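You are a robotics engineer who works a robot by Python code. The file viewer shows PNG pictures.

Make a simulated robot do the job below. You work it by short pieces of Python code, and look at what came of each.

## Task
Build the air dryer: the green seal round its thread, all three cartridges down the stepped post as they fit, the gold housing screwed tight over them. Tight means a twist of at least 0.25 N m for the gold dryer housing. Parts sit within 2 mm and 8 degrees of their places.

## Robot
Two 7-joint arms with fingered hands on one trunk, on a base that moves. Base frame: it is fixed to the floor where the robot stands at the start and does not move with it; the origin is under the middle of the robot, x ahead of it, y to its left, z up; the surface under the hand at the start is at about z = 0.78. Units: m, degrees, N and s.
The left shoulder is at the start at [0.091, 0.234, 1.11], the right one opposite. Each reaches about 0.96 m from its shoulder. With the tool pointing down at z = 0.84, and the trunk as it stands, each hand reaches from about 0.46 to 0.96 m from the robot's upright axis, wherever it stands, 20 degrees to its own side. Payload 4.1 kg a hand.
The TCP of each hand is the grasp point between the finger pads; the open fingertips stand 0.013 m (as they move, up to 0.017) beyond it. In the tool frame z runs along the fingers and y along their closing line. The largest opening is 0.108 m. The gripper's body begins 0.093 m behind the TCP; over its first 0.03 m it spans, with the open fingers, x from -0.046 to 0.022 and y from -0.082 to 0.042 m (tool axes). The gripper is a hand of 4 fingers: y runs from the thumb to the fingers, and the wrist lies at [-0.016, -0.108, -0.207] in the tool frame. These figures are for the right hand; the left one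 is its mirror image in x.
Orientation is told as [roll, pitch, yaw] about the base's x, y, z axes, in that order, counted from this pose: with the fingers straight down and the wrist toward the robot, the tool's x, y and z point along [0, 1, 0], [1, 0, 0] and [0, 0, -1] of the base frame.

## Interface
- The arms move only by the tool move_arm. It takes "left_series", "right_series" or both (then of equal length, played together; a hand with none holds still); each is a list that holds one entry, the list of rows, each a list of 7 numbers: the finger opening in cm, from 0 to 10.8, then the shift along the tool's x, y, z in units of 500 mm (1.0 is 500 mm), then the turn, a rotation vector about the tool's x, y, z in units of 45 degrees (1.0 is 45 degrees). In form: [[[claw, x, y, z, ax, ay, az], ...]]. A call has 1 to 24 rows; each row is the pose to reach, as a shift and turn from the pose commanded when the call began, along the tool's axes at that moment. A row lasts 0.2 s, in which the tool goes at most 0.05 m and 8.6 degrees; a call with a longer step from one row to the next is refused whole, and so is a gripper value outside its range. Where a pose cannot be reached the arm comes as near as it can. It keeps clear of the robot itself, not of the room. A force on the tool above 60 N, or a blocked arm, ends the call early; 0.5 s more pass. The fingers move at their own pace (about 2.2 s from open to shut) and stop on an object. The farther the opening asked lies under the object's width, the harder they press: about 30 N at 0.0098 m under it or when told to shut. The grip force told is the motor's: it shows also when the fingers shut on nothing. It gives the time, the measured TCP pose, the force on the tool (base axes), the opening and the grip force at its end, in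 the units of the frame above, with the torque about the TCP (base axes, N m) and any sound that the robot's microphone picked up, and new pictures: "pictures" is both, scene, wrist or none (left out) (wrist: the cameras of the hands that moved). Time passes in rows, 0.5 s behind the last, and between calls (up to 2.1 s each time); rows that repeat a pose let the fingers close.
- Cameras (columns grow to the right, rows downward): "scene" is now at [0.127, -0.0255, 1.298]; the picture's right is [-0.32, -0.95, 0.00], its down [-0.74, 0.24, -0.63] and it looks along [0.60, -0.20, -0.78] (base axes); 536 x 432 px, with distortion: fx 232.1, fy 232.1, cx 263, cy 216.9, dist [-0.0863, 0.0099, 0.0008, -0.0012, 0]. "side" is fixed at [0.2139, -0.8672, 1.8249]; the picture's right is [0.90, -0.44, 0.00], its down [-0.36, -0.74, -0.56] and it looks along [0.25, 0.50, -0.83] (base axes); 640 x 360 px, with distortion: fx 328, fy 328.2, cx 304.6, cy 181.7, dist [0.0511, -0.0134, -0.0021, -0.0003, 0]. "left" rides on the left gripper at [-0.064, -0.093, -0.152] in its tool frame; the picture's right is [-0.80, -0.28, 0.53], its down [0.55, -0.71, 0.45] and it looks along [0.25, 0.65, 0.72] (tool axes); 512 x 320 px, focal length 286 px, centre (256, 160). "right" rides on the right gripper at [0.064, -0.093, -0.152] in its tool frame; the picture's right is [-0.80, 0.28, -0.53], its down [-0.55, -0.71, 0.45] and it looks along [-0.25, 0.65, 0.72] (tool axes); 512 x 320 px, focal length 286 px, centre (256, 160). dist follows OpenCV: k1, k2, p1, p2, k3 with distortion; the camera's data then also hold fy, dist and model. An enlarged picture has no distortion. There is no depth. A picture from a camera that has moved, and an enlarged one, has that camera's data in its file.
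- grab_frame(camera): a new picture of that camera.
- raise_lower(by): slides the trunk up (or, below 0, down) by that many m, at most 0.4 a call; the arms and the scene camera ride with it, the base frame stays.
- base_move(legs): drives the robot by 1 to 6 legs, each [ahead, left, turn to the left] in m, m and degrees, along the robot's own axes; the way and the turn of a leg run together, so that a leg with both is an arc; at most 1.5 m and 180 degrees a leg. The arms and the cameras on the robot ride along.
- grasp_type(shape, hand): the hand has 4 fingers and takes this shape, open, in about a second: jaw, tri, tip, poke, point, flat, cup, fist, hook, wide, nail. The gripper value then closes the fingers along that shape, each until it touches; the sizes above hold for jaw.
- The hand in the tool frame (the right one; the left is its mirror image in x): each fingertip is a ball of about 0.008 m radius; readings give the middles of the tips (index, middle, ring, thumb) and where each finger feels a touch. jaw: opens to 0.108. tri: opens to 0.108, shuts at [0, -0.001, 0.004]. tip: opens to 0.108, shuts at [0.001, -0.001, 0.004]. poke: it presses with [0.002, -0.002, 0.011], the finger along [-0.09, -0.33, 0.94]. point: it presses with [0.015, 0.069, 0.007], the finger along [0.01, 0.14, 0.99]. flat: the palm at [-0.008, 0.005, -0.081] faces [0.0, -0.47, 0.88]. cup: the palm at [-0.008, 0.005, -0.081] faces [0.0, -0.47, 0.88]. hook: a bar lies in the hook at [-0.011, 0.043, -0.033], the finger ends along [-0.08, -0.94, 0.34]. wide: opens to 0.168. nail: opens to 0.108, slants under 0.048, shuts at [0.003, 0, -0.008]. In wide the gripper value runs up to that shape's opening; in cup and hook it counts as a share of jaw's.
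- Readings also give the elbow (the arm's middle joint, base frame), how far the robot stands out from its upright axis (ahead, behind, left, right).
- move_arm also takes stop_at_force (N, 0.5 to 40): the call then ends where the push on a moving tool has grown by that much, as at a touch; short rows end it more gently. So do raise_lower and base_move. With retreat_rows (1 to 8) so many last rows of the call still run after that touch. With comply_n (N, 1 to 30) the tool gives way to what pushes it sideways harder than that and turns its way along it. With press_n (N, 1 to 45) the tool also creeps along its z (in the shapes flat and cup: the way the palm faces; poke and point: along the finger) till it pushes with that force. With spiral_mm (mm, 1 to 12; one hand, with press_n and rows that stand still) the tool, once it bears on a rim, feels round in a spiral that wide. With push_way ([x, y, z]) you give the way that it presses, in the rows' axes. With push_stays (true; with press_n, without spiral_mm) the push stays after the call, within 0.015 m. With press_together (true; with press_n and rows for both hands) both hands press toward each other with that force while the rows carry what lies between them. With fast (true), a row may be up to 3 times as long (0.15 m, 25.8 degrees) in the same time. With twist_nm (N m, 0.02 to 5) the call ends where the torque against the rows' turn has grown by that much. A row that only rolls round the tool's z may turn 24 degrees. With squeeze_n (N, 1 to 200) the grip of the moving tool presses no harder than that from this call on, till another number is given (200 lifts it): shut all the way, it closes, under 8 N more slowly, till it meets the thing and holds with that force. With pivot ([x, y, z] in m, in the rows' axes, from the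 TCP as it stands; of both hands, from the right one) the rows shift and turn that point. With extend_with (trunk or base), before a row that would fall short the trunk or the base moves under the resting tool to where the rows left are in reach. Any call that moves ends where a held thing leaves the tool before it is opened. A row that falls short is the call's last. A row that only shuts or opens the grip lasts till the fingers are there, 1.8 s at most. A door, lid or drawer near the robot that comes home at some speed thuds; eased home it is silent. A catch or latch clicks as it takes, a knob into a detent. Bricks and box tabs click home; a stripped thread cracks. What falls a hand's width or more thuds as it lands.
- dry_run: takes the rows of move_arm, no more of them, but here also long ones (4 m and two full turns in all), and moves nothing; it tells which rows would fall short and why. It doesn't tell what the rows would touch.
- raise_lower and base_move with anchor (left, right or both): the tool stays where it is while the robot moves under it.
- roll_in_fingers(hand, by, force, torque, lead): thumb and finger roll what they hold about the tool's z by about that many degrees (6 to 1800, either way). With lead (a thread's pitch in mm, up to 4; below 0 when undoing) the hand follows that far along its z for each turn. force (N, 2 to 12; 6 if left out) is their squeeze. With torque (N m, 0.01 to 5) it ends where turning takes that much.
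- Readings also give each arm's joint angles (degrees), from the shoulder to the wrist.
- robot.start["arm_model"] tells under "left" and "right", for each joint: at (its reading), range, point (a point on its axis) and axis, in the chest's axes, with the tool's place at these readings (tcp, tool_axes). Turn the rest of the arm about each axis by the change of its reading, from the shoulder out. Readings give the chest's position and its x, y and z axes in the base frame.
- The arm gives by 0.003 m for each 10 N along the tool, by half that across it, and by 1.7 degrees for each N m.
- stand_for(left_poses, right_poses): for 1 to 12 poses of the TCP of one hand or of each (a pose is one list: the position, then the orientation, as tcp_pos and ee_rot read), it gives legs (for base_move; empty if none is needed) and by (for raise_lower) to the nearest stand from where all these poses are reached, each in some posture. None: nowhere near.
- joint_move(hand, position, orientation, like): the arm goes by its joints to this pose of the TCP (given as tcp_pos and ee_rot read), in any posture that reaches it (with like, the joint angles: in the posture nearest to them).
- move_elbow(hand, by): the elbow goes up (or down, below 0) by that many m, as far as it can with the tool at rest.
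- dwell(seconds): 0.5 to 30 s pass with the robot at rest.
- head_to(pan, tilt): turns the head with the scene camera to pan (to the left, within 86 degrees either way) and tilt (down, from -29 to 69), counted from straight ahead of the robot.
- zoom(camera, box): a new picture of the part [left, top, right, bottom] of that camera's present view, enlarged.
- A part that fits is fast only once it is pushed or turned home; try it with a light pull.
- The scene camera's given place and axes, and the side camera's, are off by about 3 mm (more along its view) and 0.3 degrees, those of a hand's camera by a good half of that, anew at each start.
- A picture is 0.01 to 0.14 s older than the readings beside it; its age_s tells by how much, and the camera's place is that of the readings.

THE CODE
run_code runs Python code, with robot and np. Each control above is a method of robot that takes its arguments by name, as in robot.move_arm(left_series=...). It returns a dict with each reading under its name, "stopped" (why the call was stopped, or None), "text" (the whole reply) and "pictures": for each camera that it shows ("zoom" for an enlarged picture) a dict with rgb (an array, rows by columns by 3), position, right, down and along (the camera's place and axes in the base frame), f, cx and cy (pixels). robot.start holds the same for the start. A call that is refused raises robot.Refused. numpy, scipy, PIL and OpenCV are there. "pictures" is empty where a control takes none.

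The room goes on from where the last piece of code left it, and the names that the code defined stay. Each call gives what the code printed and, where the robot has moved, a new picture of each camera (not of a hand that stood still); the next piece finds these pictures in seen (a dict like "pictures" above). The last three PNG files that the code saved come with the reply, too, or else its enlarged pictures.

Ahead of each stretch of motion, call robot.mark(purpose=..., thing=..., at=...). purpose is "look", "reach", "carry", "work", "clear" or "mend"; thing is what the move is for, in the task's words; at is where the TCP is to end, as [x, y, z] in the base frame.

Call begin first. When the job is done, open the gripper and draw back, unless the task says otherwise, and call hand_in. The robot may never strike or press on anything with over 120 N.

Request:
begin()

```text
The code runs in /workdir/runs/start0.
time: 0.0
left_tcp_pos: [0.5467, 0.1337, 1.1081]
left_ee_rot: [0.1, 0.2, 0.0]
left_force: [0.6, -0.1, 0.6]
left_moment: [0.01, -0.02, 0.02]
left_width: 0.1078
left_finger_force: 0.0
left_shape: jaw
left_fingertips: [[-0.0092, 0.0607, 0.004], [0.0104, 0.0614, 0.0038], [0.0278, 0.0622, 0.0006], [0.0067, -0.0612, 0.0027]]
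left_joint angles: [78.8, 52.3, -35.8, 132.6, 74.3, -115.3, 84.1]
left_elbow: [0.4149, 0.4383, 1.1348]
right_tcp_pos: [0.5358, -0.4493, 1.095]
right_ee_rot: [0.0, 0.1, 0.0]
right_force: [0.6, 0.1, -0.3]
right_moment: [0.01, 0.0, 0.03]
right_width: 0.1078
right_finger_force: 0.0
right_shape: jaw
right_fingertips: [[0.0087, 0.0605, 0.0041], [-0.0103, 0.062, 0.0043], [-0.0278, 0.0624, 0.0003], [-0.0067, -0.0615, 0.0009]]
right_joint angles: [33.5, 81.7, 6.2, 123.0, 80.8, -97.4, 40.7]
right_elbow: [0.1983, -0.6042, 1.0892]
trunk travel left (down, up): [-0.6, 0.34]
robot x, y, heading: [-0.004, 0.0004, 0.0]
stands out: [0.628, 0.289, 0.52, 0.685]
chest position: [0.0032, -0.0008, 1.0941]
chest axes: [[1.0, 0.0, -0.0036], [0.0, 1.0, 0.0011], [0.0036, -0.0011, 1.0]]
head pan, tilt: [-18.4, 50.8]
at 0 s; pictures: scene, right, left, side
```

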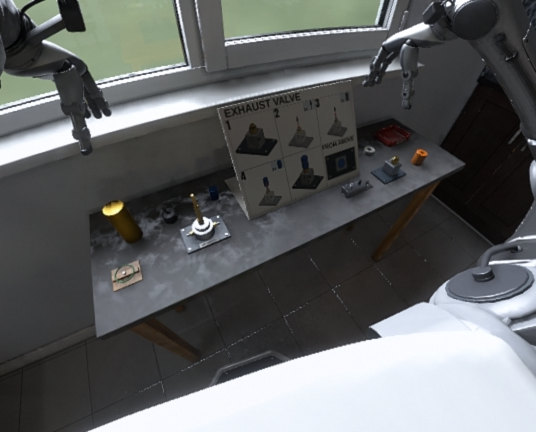

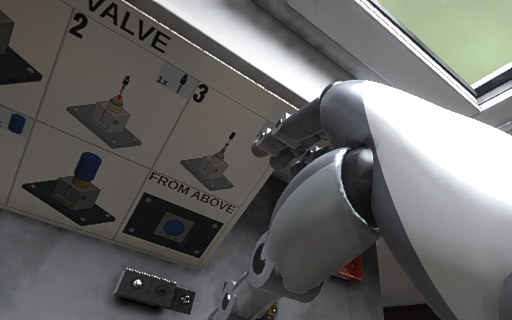

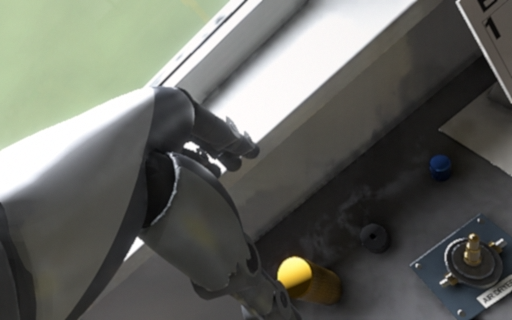

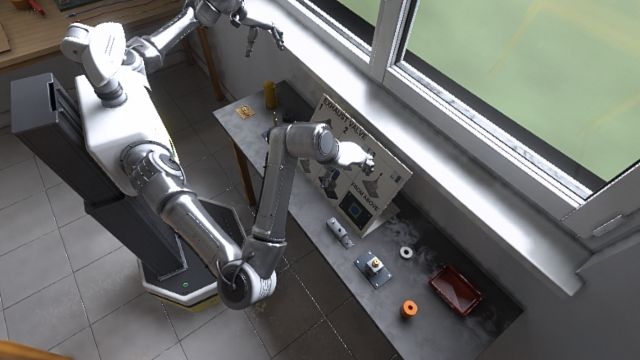

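```python
from PIL import Image
import cv2, json
def save(p,name,scale=1):
    im=Image.fromarray(np.asarray(p['rgb']).astype(np.uint8))
    if scale!=1: im=im.resize((int(im.width*scale),int(im.height*scale)),Image.LANCZOS)
    im.save(name)
print(robot.start.keys())
print(robot.start['arm_model'])
z1=robot.zoom(camera='scene',box=[90,170,250,300])
print(z1['text'])
print({k:v for k,v in z1['pictures']['zoom'].items() if k!='rgb'}, z1['pictures']['zoom']['rgb'].shape)
z2=robot.zoom(camera='scene',box=[320,110,450,215])
z3=robot.zoom(camera='left',box=[260,130,512,320])
```

```text
dict_keys(['stopped', 'text', 'time', 'left_tcp_pos', 'left_ee_rot', 'left_force', 'left_moment', 'left_width', 'left_finger_force', 'left_shape', 'left_fingertips', 'left_joint angles', 'left_elbow', 'right_tcp_pos', 'right_ee_rot', 'right_force', 'right_moment', 'right_width', 'right_finger_force', 'right_shape', 'right_fingertips', 'right_joint angles', 'right_elbow', 'trunk travel left (down, up)', 'robot x, y, heading', 'stands out', 'chest position', 'chest axes', 'head pan, tilt', 'pictures', 'arm_model'])
{'left': {'at': [78.82, 52.3, -35.84, 132.61, 74.26, -115.31, 84.13], 'range': [[-66.0, 170.0], [-23.0, 147.0], [-147.0, 147.0], [2.0, 144.0], [-164.0, 164.0], [-115.0, 115.0], [-172.0, 172.0]], 'point': [[0.0661, 0.1669, 0.0004], [0.0874, 0.2353, 0.0171], [0.1796, 0.3038, 0.0195], [0.4099, 0.4424, 0.0426], [0.4193, 0.347, 0.097], [0.4291, 0.1519, 0.2254], [0.4625, 0.1519, 0.1817]], 'axis': [[0.001, -0.9557, -0.2945], [0.1905, -0.2889, 0.9382], [-0.8024, -0.5964, -0.0207], [0.3469, -0.438, -0.8294], [0.1859, 0.8988, -0.3969], [-0.7907, -0.1029, -0.6034], [-0.6067, 0.0009, 0.7949]], 'slides': [False, False, False, False, False, False, False], 'tcp': [0.5386, 0.1355, 0.0191], 'tool_axes':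 [[0.0, 1.0, -0.0011], [1.0, 0.0, 0.0062], [0.0062, -0.0011, -1.0]]}, 'right': {'at': [33.48, 81.73, 6.18, 122.98, 80.78, -97.44, 40.66], 'range': [[-66.0, 170.0], [-23.0, 147.0], [-147.0, 147.0], [2.0, 144.0], [-164.0, 164.0], [-115.0, 115.0], [-172.0, 172.0]], 'point': [[0.0661, -0.1644, 0.0007], [0.0781, -0.237, 0.0043], [0.1054, -0.3482, -0.0042], [0.1934, -0.6033, -0.0045], [0.2678, -0.5582, 0.0632], [0.4182, -0.4624, 0.2143], [0.4516, -0.4625, 0.1706]], 'axis': [[-0.0011, -0.955, 0.2966], [-0.8322, -0.1636, -0.5298], [0.2374, -0.9686, -0.0737], [-0.5877, -0.2037, 0.783], [0.5196, 0.6468, 0.5583], [0.518, -0.7581, 0.3962], [0.6065, -0.0012, -0.7951]], 'slides': [False, False, False, False, False, False, False], 'tcp': [0.5277, -0.4465, 0.008], 'tool_axes': [[0.0001, 1.0, -0.0014], [1.0, -0.0001, 0.0059], [0.0059, -0.0014, -1.0]]}}
3.14 times; it has an f, cx and cy of its own
{'position': array([ 0.127 , -0.0255,  1.298 ]), 'right': array([-3.150e-01, -9.491e-01,  1.000e-04]), 'down': array([-0.7377,  0.2448, -0.6292]), 'along': array([ 0.5972, -0.1983, -0.7772]), 'f': 729.9, 'cx': 576.7, 'cy': 156.2, 'age_s': 0.044} (434, 536, 3)
at 0 s; pictures: 002_zoom.png, 003_zoom.png, 004_zoom.png
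```

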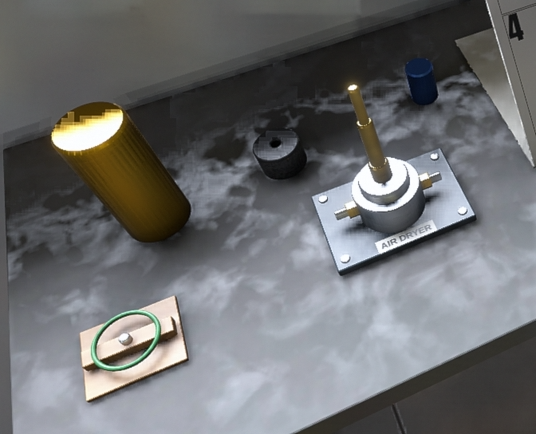

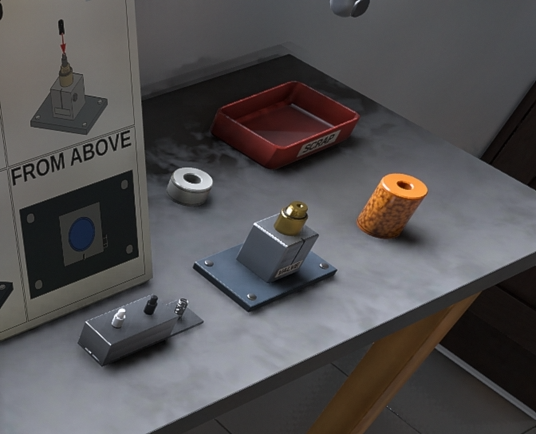

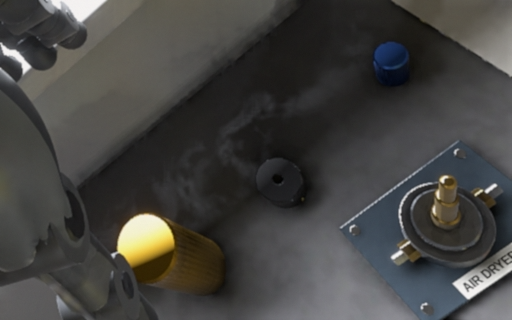

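```python
def Z(cam,box,name=None):
    r=robot.zoom(camera=cam,box=box)
    p=r['pictures']['zoom']
    if name: save(p,name)
    return p
P={}
P['s_post']=Z('scene',[165,175,245,260],'a.png')
P['s_ring']=Z('scene',[95,245,165,300],'b.png')
P['s_gold']=Z('scene',[95,185,185,255],'c.png')
for k,v in P.items(): print(k,v['rgb'].shape,v['f'],v['cx'],v['cy'])
```

```text
s_post (434, 536, 3) 1164.5 563.2 214.1
s_ring (434, 536, 3) 1594.0 1219.5 -182.6
s_gold (434, 536, 3) 1276.9 968.5 199.5
at 0 s; pictures: a.png, b.png, c.png
```

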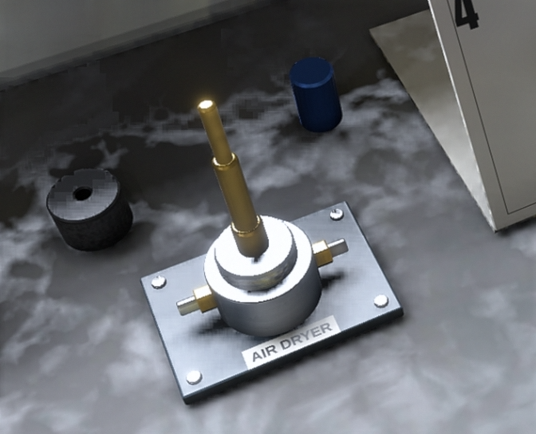

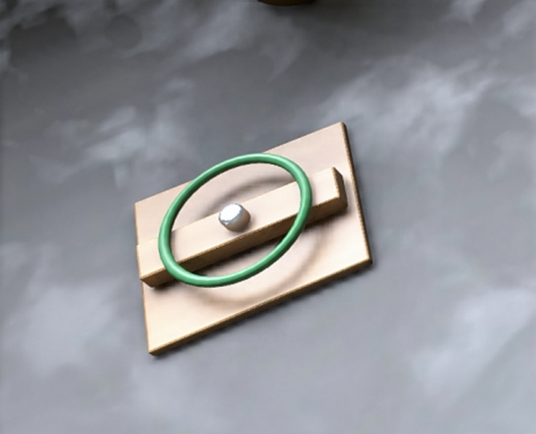

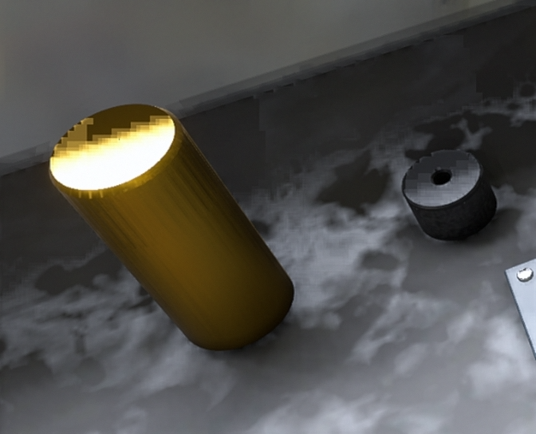

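```python
P['d_right']=Z('side',[350,230,450,330],'a.png')
P['d_left']=Z('side',[215,70,315,150],'b.png')
P['l_post']=Z('left',[410,205,512,320],'c.png')
for k,v in P.items(): print(k,v['rgb'].shape,v['f'],v['cx'],v['cy'])
```

```text
s_post (434, 536, 3) 1164.5 563.2 214.1
s_ring (434, 536, 3) 1594.0 1219.5 -182.6
s_gold (434, 536, 3) 1276.9 968.5 199.5
d_right (358, 640, 3) 1185.7 -21.9 -173.5
d_left (358, 640, 3) 1482.7 498.0 500.5
l_post (320, 512, 3) 797.1 -200.3 -125.2
at 0 s; pictures: a.png, b.png, c.png
```

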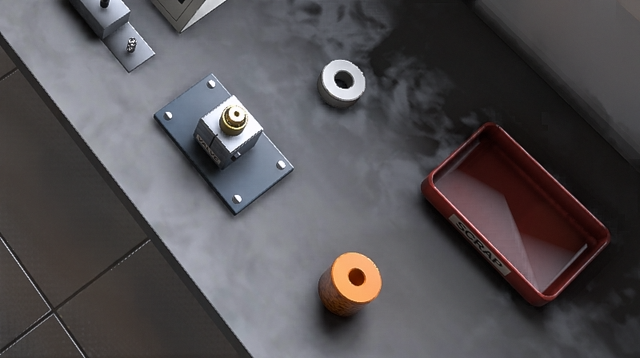

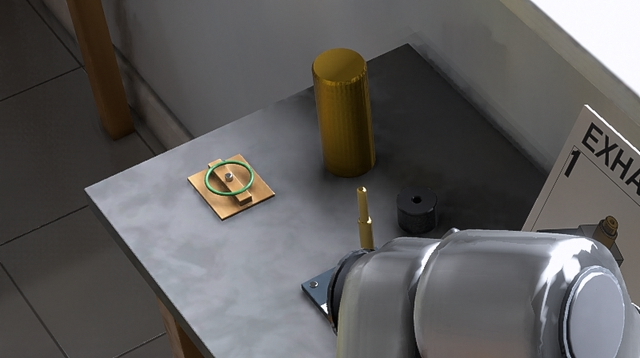

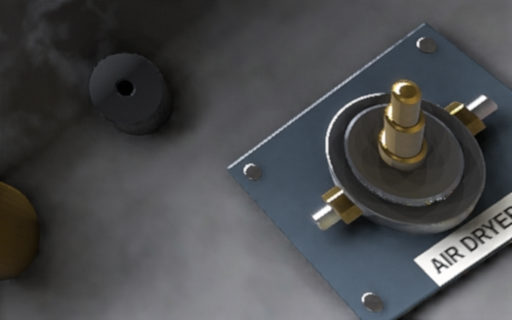

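```python
P['s_right']=z2['pictures']['zoom']; P['s_left']=z1['pictures']['zoom']; P['l_all']=z3['pictures']['zoom']
def ray(p,u,v):
    d=np.array(p['along'])+np.array(p['right'])*(u-p['cx'])/p['f']+np.array(p['down'])*(v-p['cy'])/p['f']
    return np.array(p['position'],float), d/np.linalg.norm(d)
def tri(*obs):
    A=np.zeros((3,3));b=np.zeros(3);R=[]
    for p,u,v in obs:
        if isinstance(p,str): p=P[p]
        o,d=ray(p,u,v);M=np.eye(3)-np.outer(d,d);A+=M;b+=M@o;R.append((o,M))
    x=np.linalg.solve(A,b)
    return x.round(4),[round(float(np.linalg.norm(M@(x-o)))*1000,1) for o,M in R]
def onz(p,u,v,z):
    if isinstance(p,str): p=P[p]
    o,d=ray(p,u,v);return o+d*(z-o[2])/d[2]
def proj(p,X):
    if isinstance(p,str): p=P[p]
    d=np.asarray(X,float)-np.array(p['position']);zz=d@np.array(p['along'])
    return np.stack([p['cx']+p['f']*(d@np.array(p['right']))/zz,p['cy']+p['f']*(d@np.array(p['down']))/zz],-1)
print('post tip',tri(('s_post',206,104),('d_left',362,189),('l_post',405,91)))
print('black',tri(('s_post',82,193),('d_left',417,200),('l_post',125,88)))
print('gold',tri(('s_gold',113,148),('d_left',339,65)), tri(('s_gold',113,148),('d_left',339,65),('l_all',146,247)))
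print('pin',tri(('s_ring',232,213),('d_left',229,176)))
print('white',tri(('s_right',190,179),('d_right',343,79)))
print('orange',tri(('s_right',404,185),('d_right',357,277)))
print('plate corner',tri(('s_post',141,279),('l_post',228,168)))
print('plate corner',tri(('s_post',346,202),('l_post',424,24)))
print('plate corner',tri(('s_post',185,398),('d_left',302,284)))
print('ring plate',tri(('s_ring',150,352),('d_left',188,178)),tri(('s_ring',371,262),('d_left',222,219)),tri(('s_ring',343,123),('d_left',275,195)))
print('table corner',tri(('s_left',5,148),('d_left',407,44)))
print('valve plate',tri(('s_right',249,304),('d_right',154,115)),tri(('s_right',337,269),('d_right',235,213)))
```

```text
post tip (array([0.5177, 0.0127, 0.9299]), [2.6, 1.2, 2.3])
black (array([0.6017, 0.0985, 0.806 ]), [2.5, 1.6, 2.5])
gold (array([0.5711, 0.2014, 0.9002]), [0.7, 0.7]) (array([0.5737, 0.2047, 0.8979]), [2.3, 1.2, 2.2])
pin (array([0.4507, 0.2138, 0.8012]), [0.6, 0.6])
white (array([ 0.6986, -0.6398,  0.7946]), [1.1, 1.1])
orange (array([ 0.5945, -0.7906,  0.8232]), [1.0, 1.0])
plate corner (array([0.5512, 0.0777, 0.7831]), [2.3, 2.3])
plate corner (array([ 0.5702, -0.0391,  0.7817]), [2.6, 2.6])
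plate corner (array([0.4645, 0.0605, 0.7901]), [0.3, 0.3])
ring plate (array([0.4163, 0.243 , 0.7878]), [0.4, 0.4]) (array([0.427 , 0.1758, 0.7868]), [0.0, 0.0]) (array([0.4857, 0.1858, 0.7852]), [0.5, 0.5])
table corner (array([0.6949, 0.3358, 0.7845]), [0.3, 0.3])
valve plate (array([ 0.5303, -0.5896,  0.7844]), [3.0, 3.0]) (array([ 0.5466, -0.6972,  0.7842]), [1.4, 1.4])
at 0 s; pictures: none, as the robot has not moved
```

```python
P['s_post6']=Z('scene',[168,184,242,256]); 
P['l_post6']=Z('left',[432,225,512,290])
P['s_ring6']=Z('scene',[100,250,155,297])
for k in ['s_post6','l_post6','s_ring6']:
    v=P[k];print(k,v['rgb'].shape,v['f'],v['cx'],v['cy'])
save(P['s_post6'],'a.png',2);save(P['l_post6'],'b.png',2);save(P['s_ring6'],'c.png',2)
```

```text
s_post6 (434, 536, 3) 1377.3 616.3 198.3
l_post6 (320, 512, 3) 1410.3 -748.3 -320.0
s_ring6 (434, 536, 3) 1989.4 1475.3 -289.4
at 0 s; pictures: a.png, b.png, c.png
```

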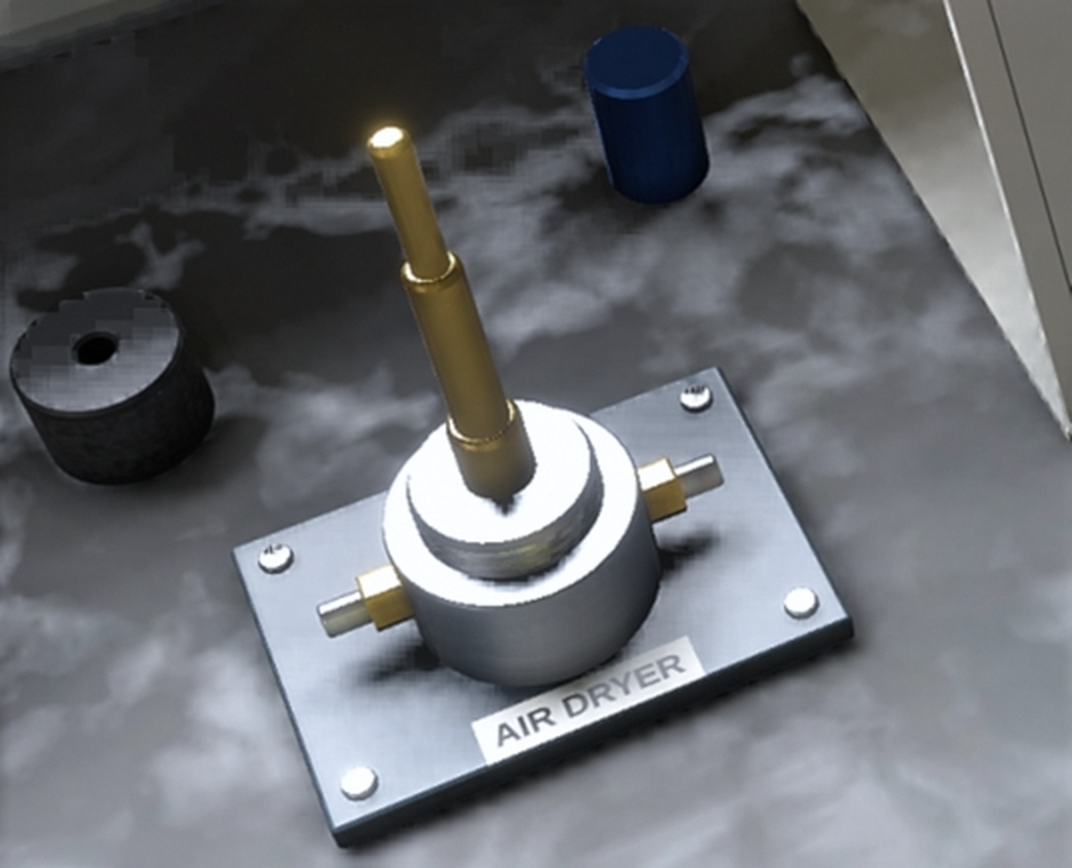

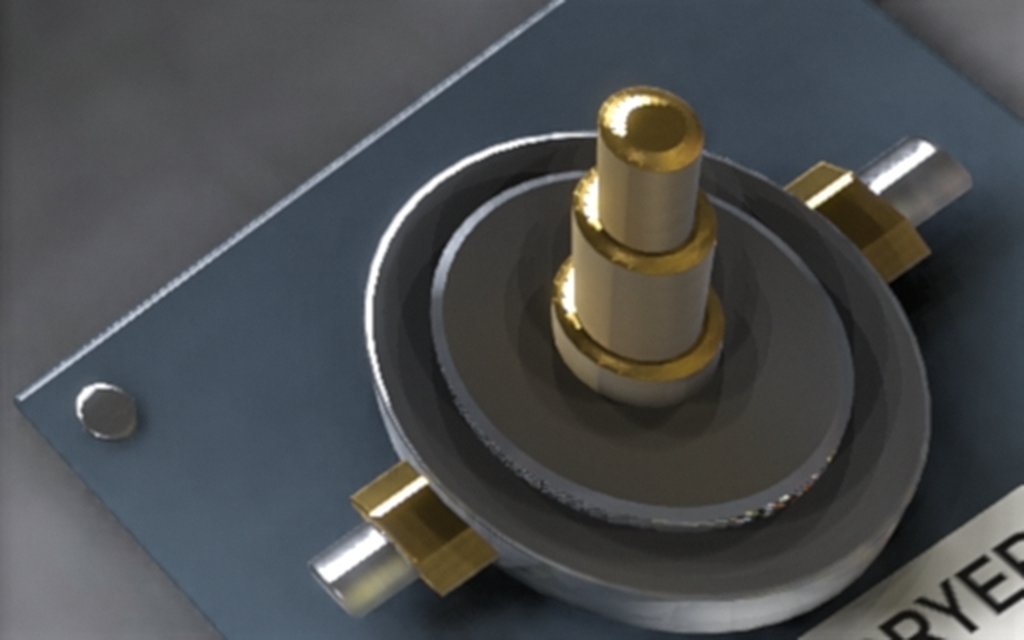

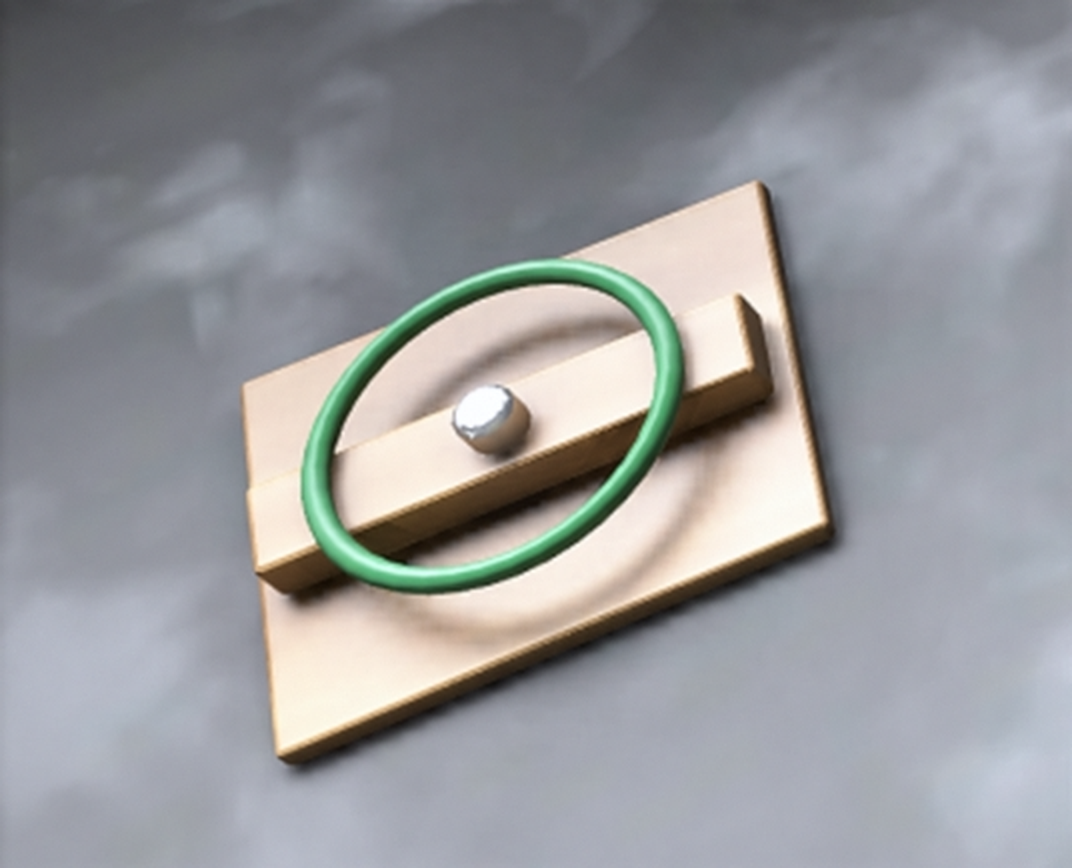

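```python
P['d_ring6']=Z('side',[228,92,290,127])
P['d_gold6']=Z('side',[252,76,332,142])
P['d_right6']=Z('side',[340,240,430,292])
for k in ['d_ring6','d_gold6','d_right6']:
    v=P[k];print(k,v['rgb'].shape,v['f'],v['cx'],v['cy'])
save(P['d_ring6'],'a.png',2);save(P['d_gold6'],'b.png',2);save(P['d_right6'],'c.png',2)
```

```text
d_ring6 (358, 640, 3) 3376.2 787.3 917.7
d_gold6 (358, 640, 3) 1800.1 388.8 575.4
d_right6 (358, 640, 3) 2268.6 -232.4 -400.9
at 0 s; pictures: a.png, b.png, c.png
```

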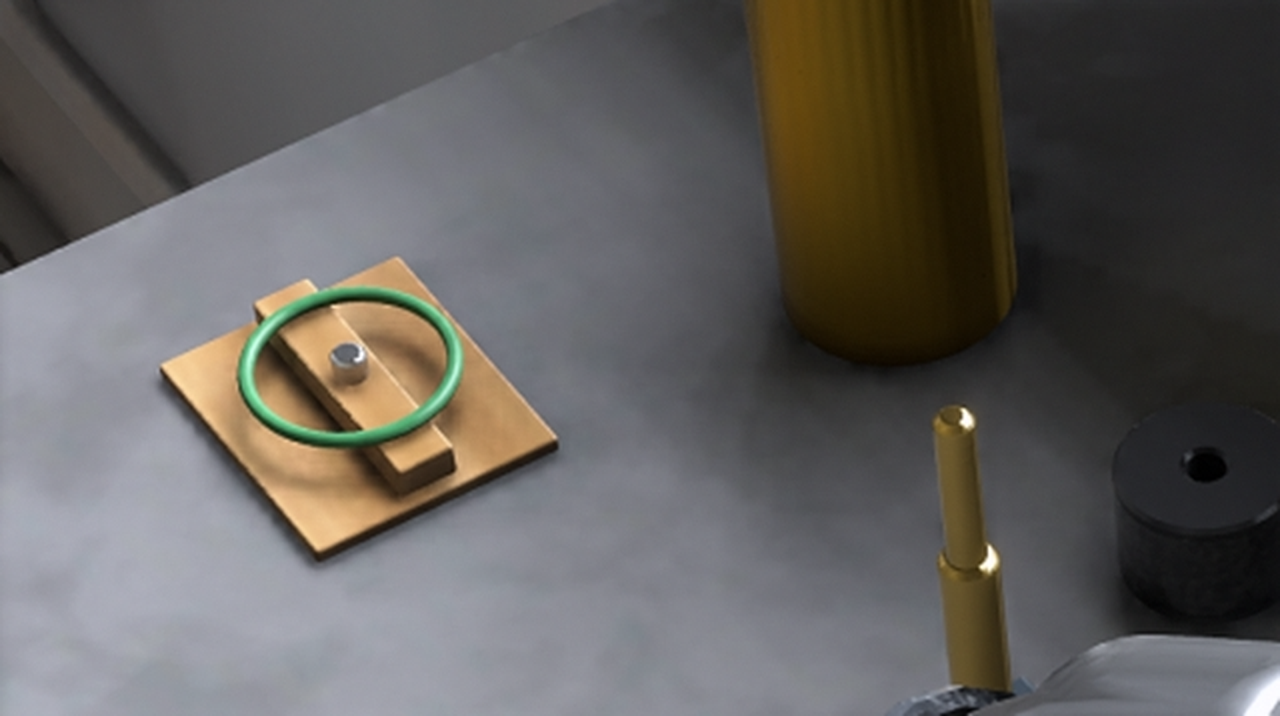

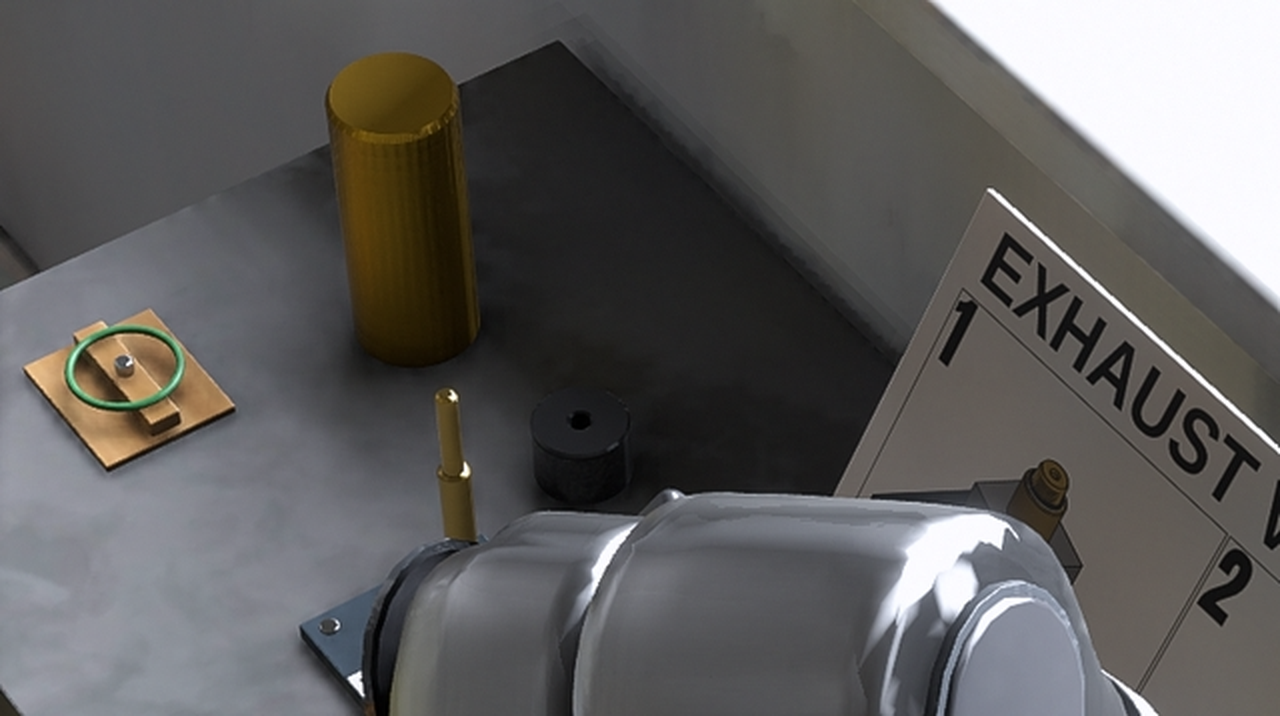

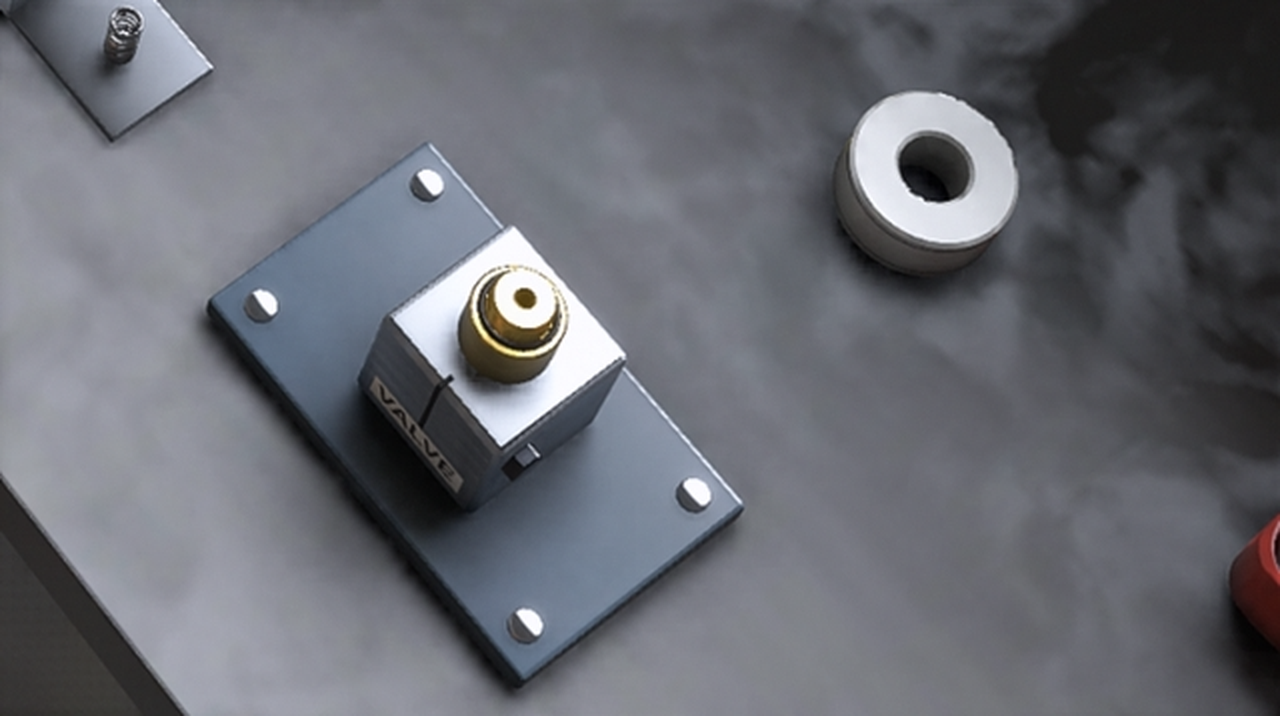

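```python
P['s_right6']=Z('scene',[358,135,435,195])
P['d_or6']=Z('side',[380,288,440,326])
P['l_gold6']=Z('left',[268,215,400,310])
for k in ['s_right6','d_or6','l_gold6']:
    v=P[k];print(k,v['rgb'].shape,v['f'],v['cx'],v['cy'])
save(P['s_right6'],'a.png',2);save(P['d_or6'],'b.png',2);save(P['l_gold6'],'c.png',2)
```

```text
s_right6 (434, 536, 3) 1426.9 -594.2 554.6
d_or6 (358, 640, 3) 3113.1 -670.3 -999.3
l_gold6 (320, 512, 3) 964.9 -6.7 -185.3
at 0 s; pictures: a.png, b.png, c.png
```

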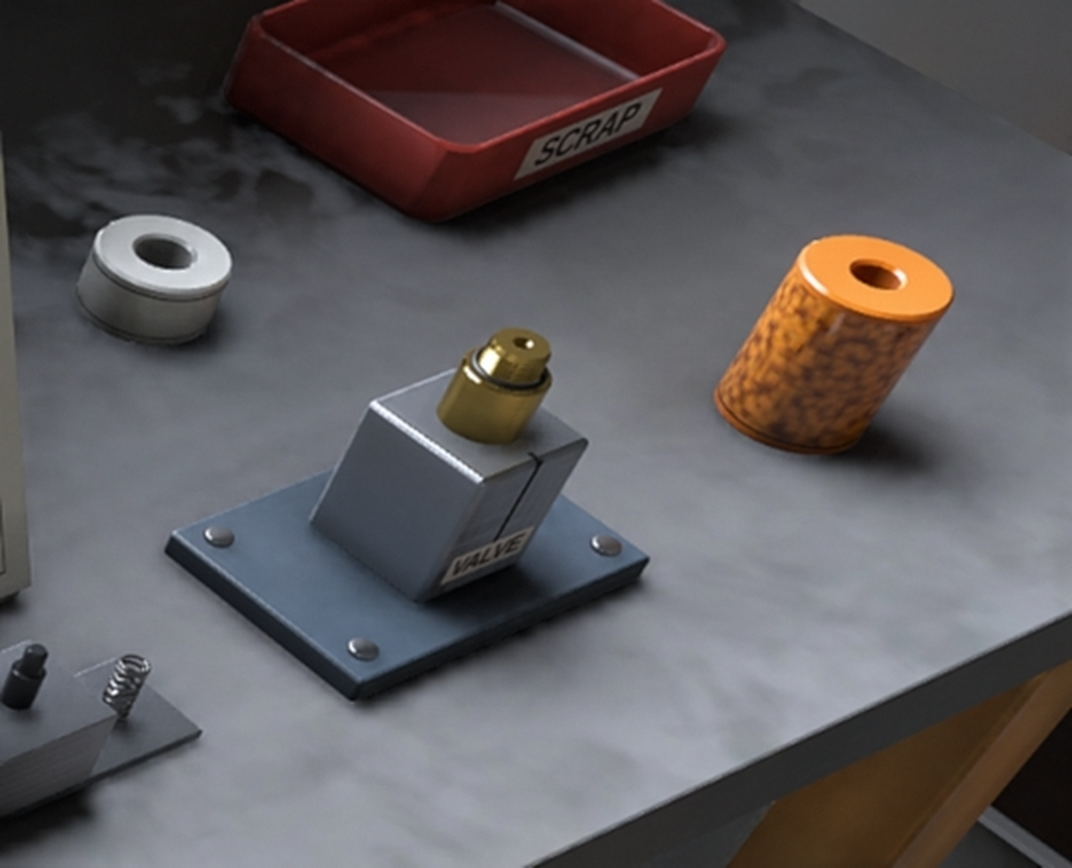

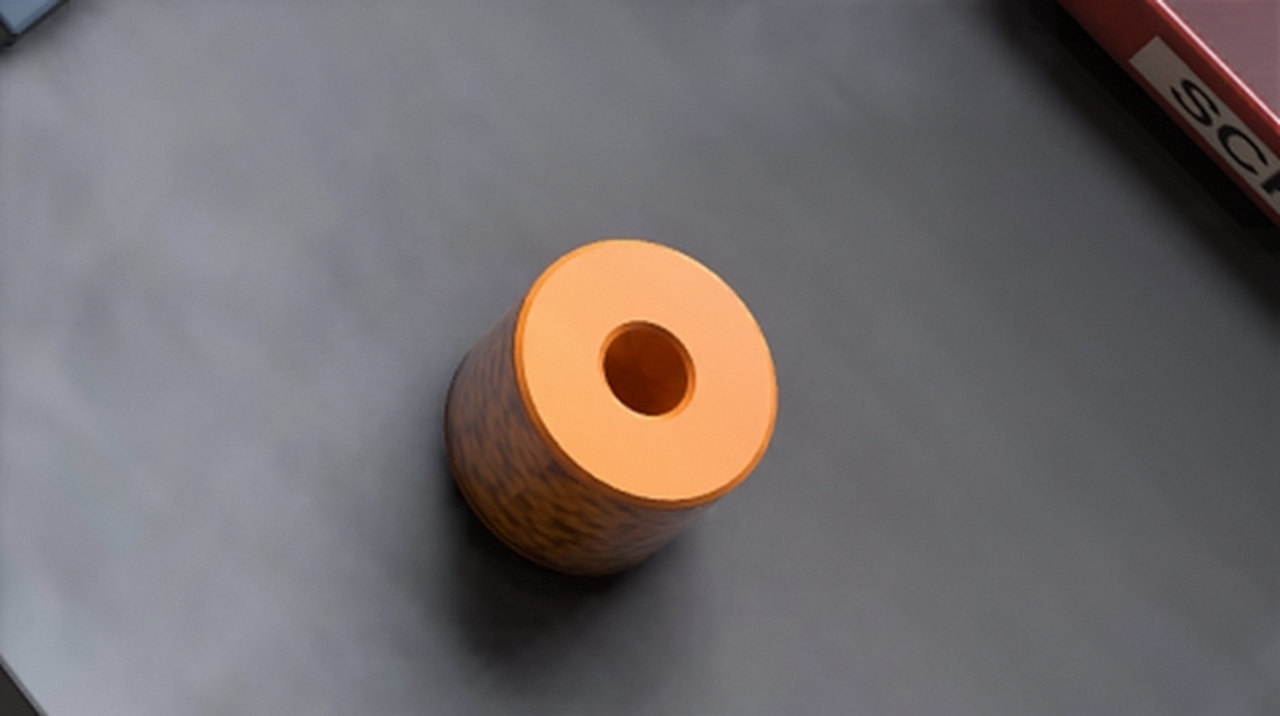

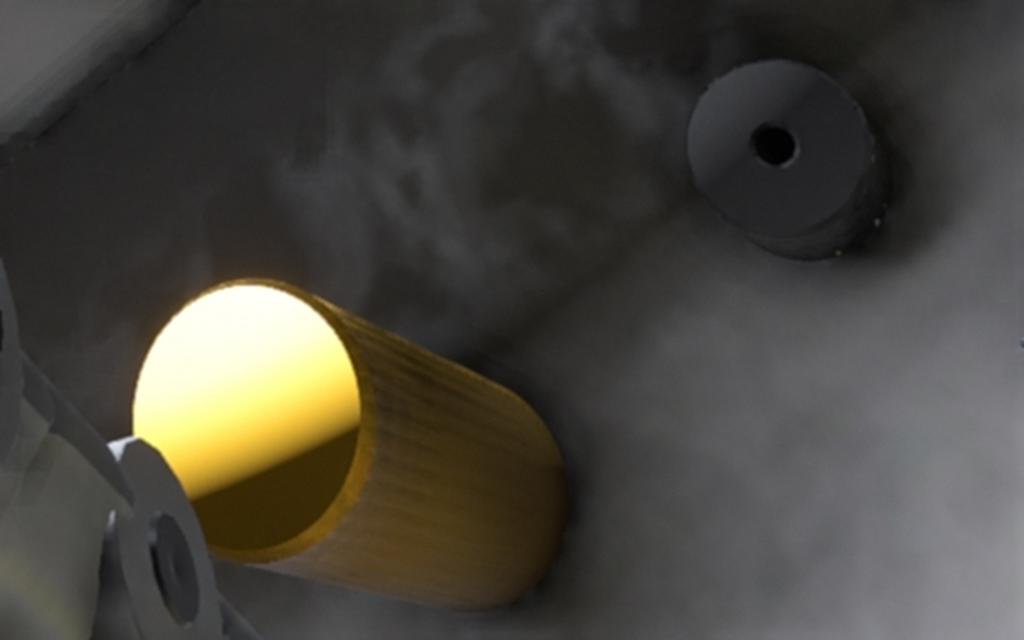

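```python
P['r_small6']=Z('right',[100,245,220,320])
P['s_sign']=Z('scene',[205,65,385,225])
P['d_sign']=Z('side',[290,85,430,260])
for k in ['r_small6','s_sign','d_sign']:
    v=P[k];print(k,v['rgb'].shape,v['f'],v['cx'],v['cy'])
save(P['r_small6'],'a.png',2);save(P['s_sign'],'b.png',2);save(P['d_sign'],'c.png',2)
```

```text
r_small6 (320, 512, 3) 1222.2 665.6 -362.7
s_sign (434, 536, 3) 588.8 178.7 412.9
d_sign (358, 640, 3) 674.9 206.8 197.5
at 0 s; pictures: a.png, b.png, c.png
```

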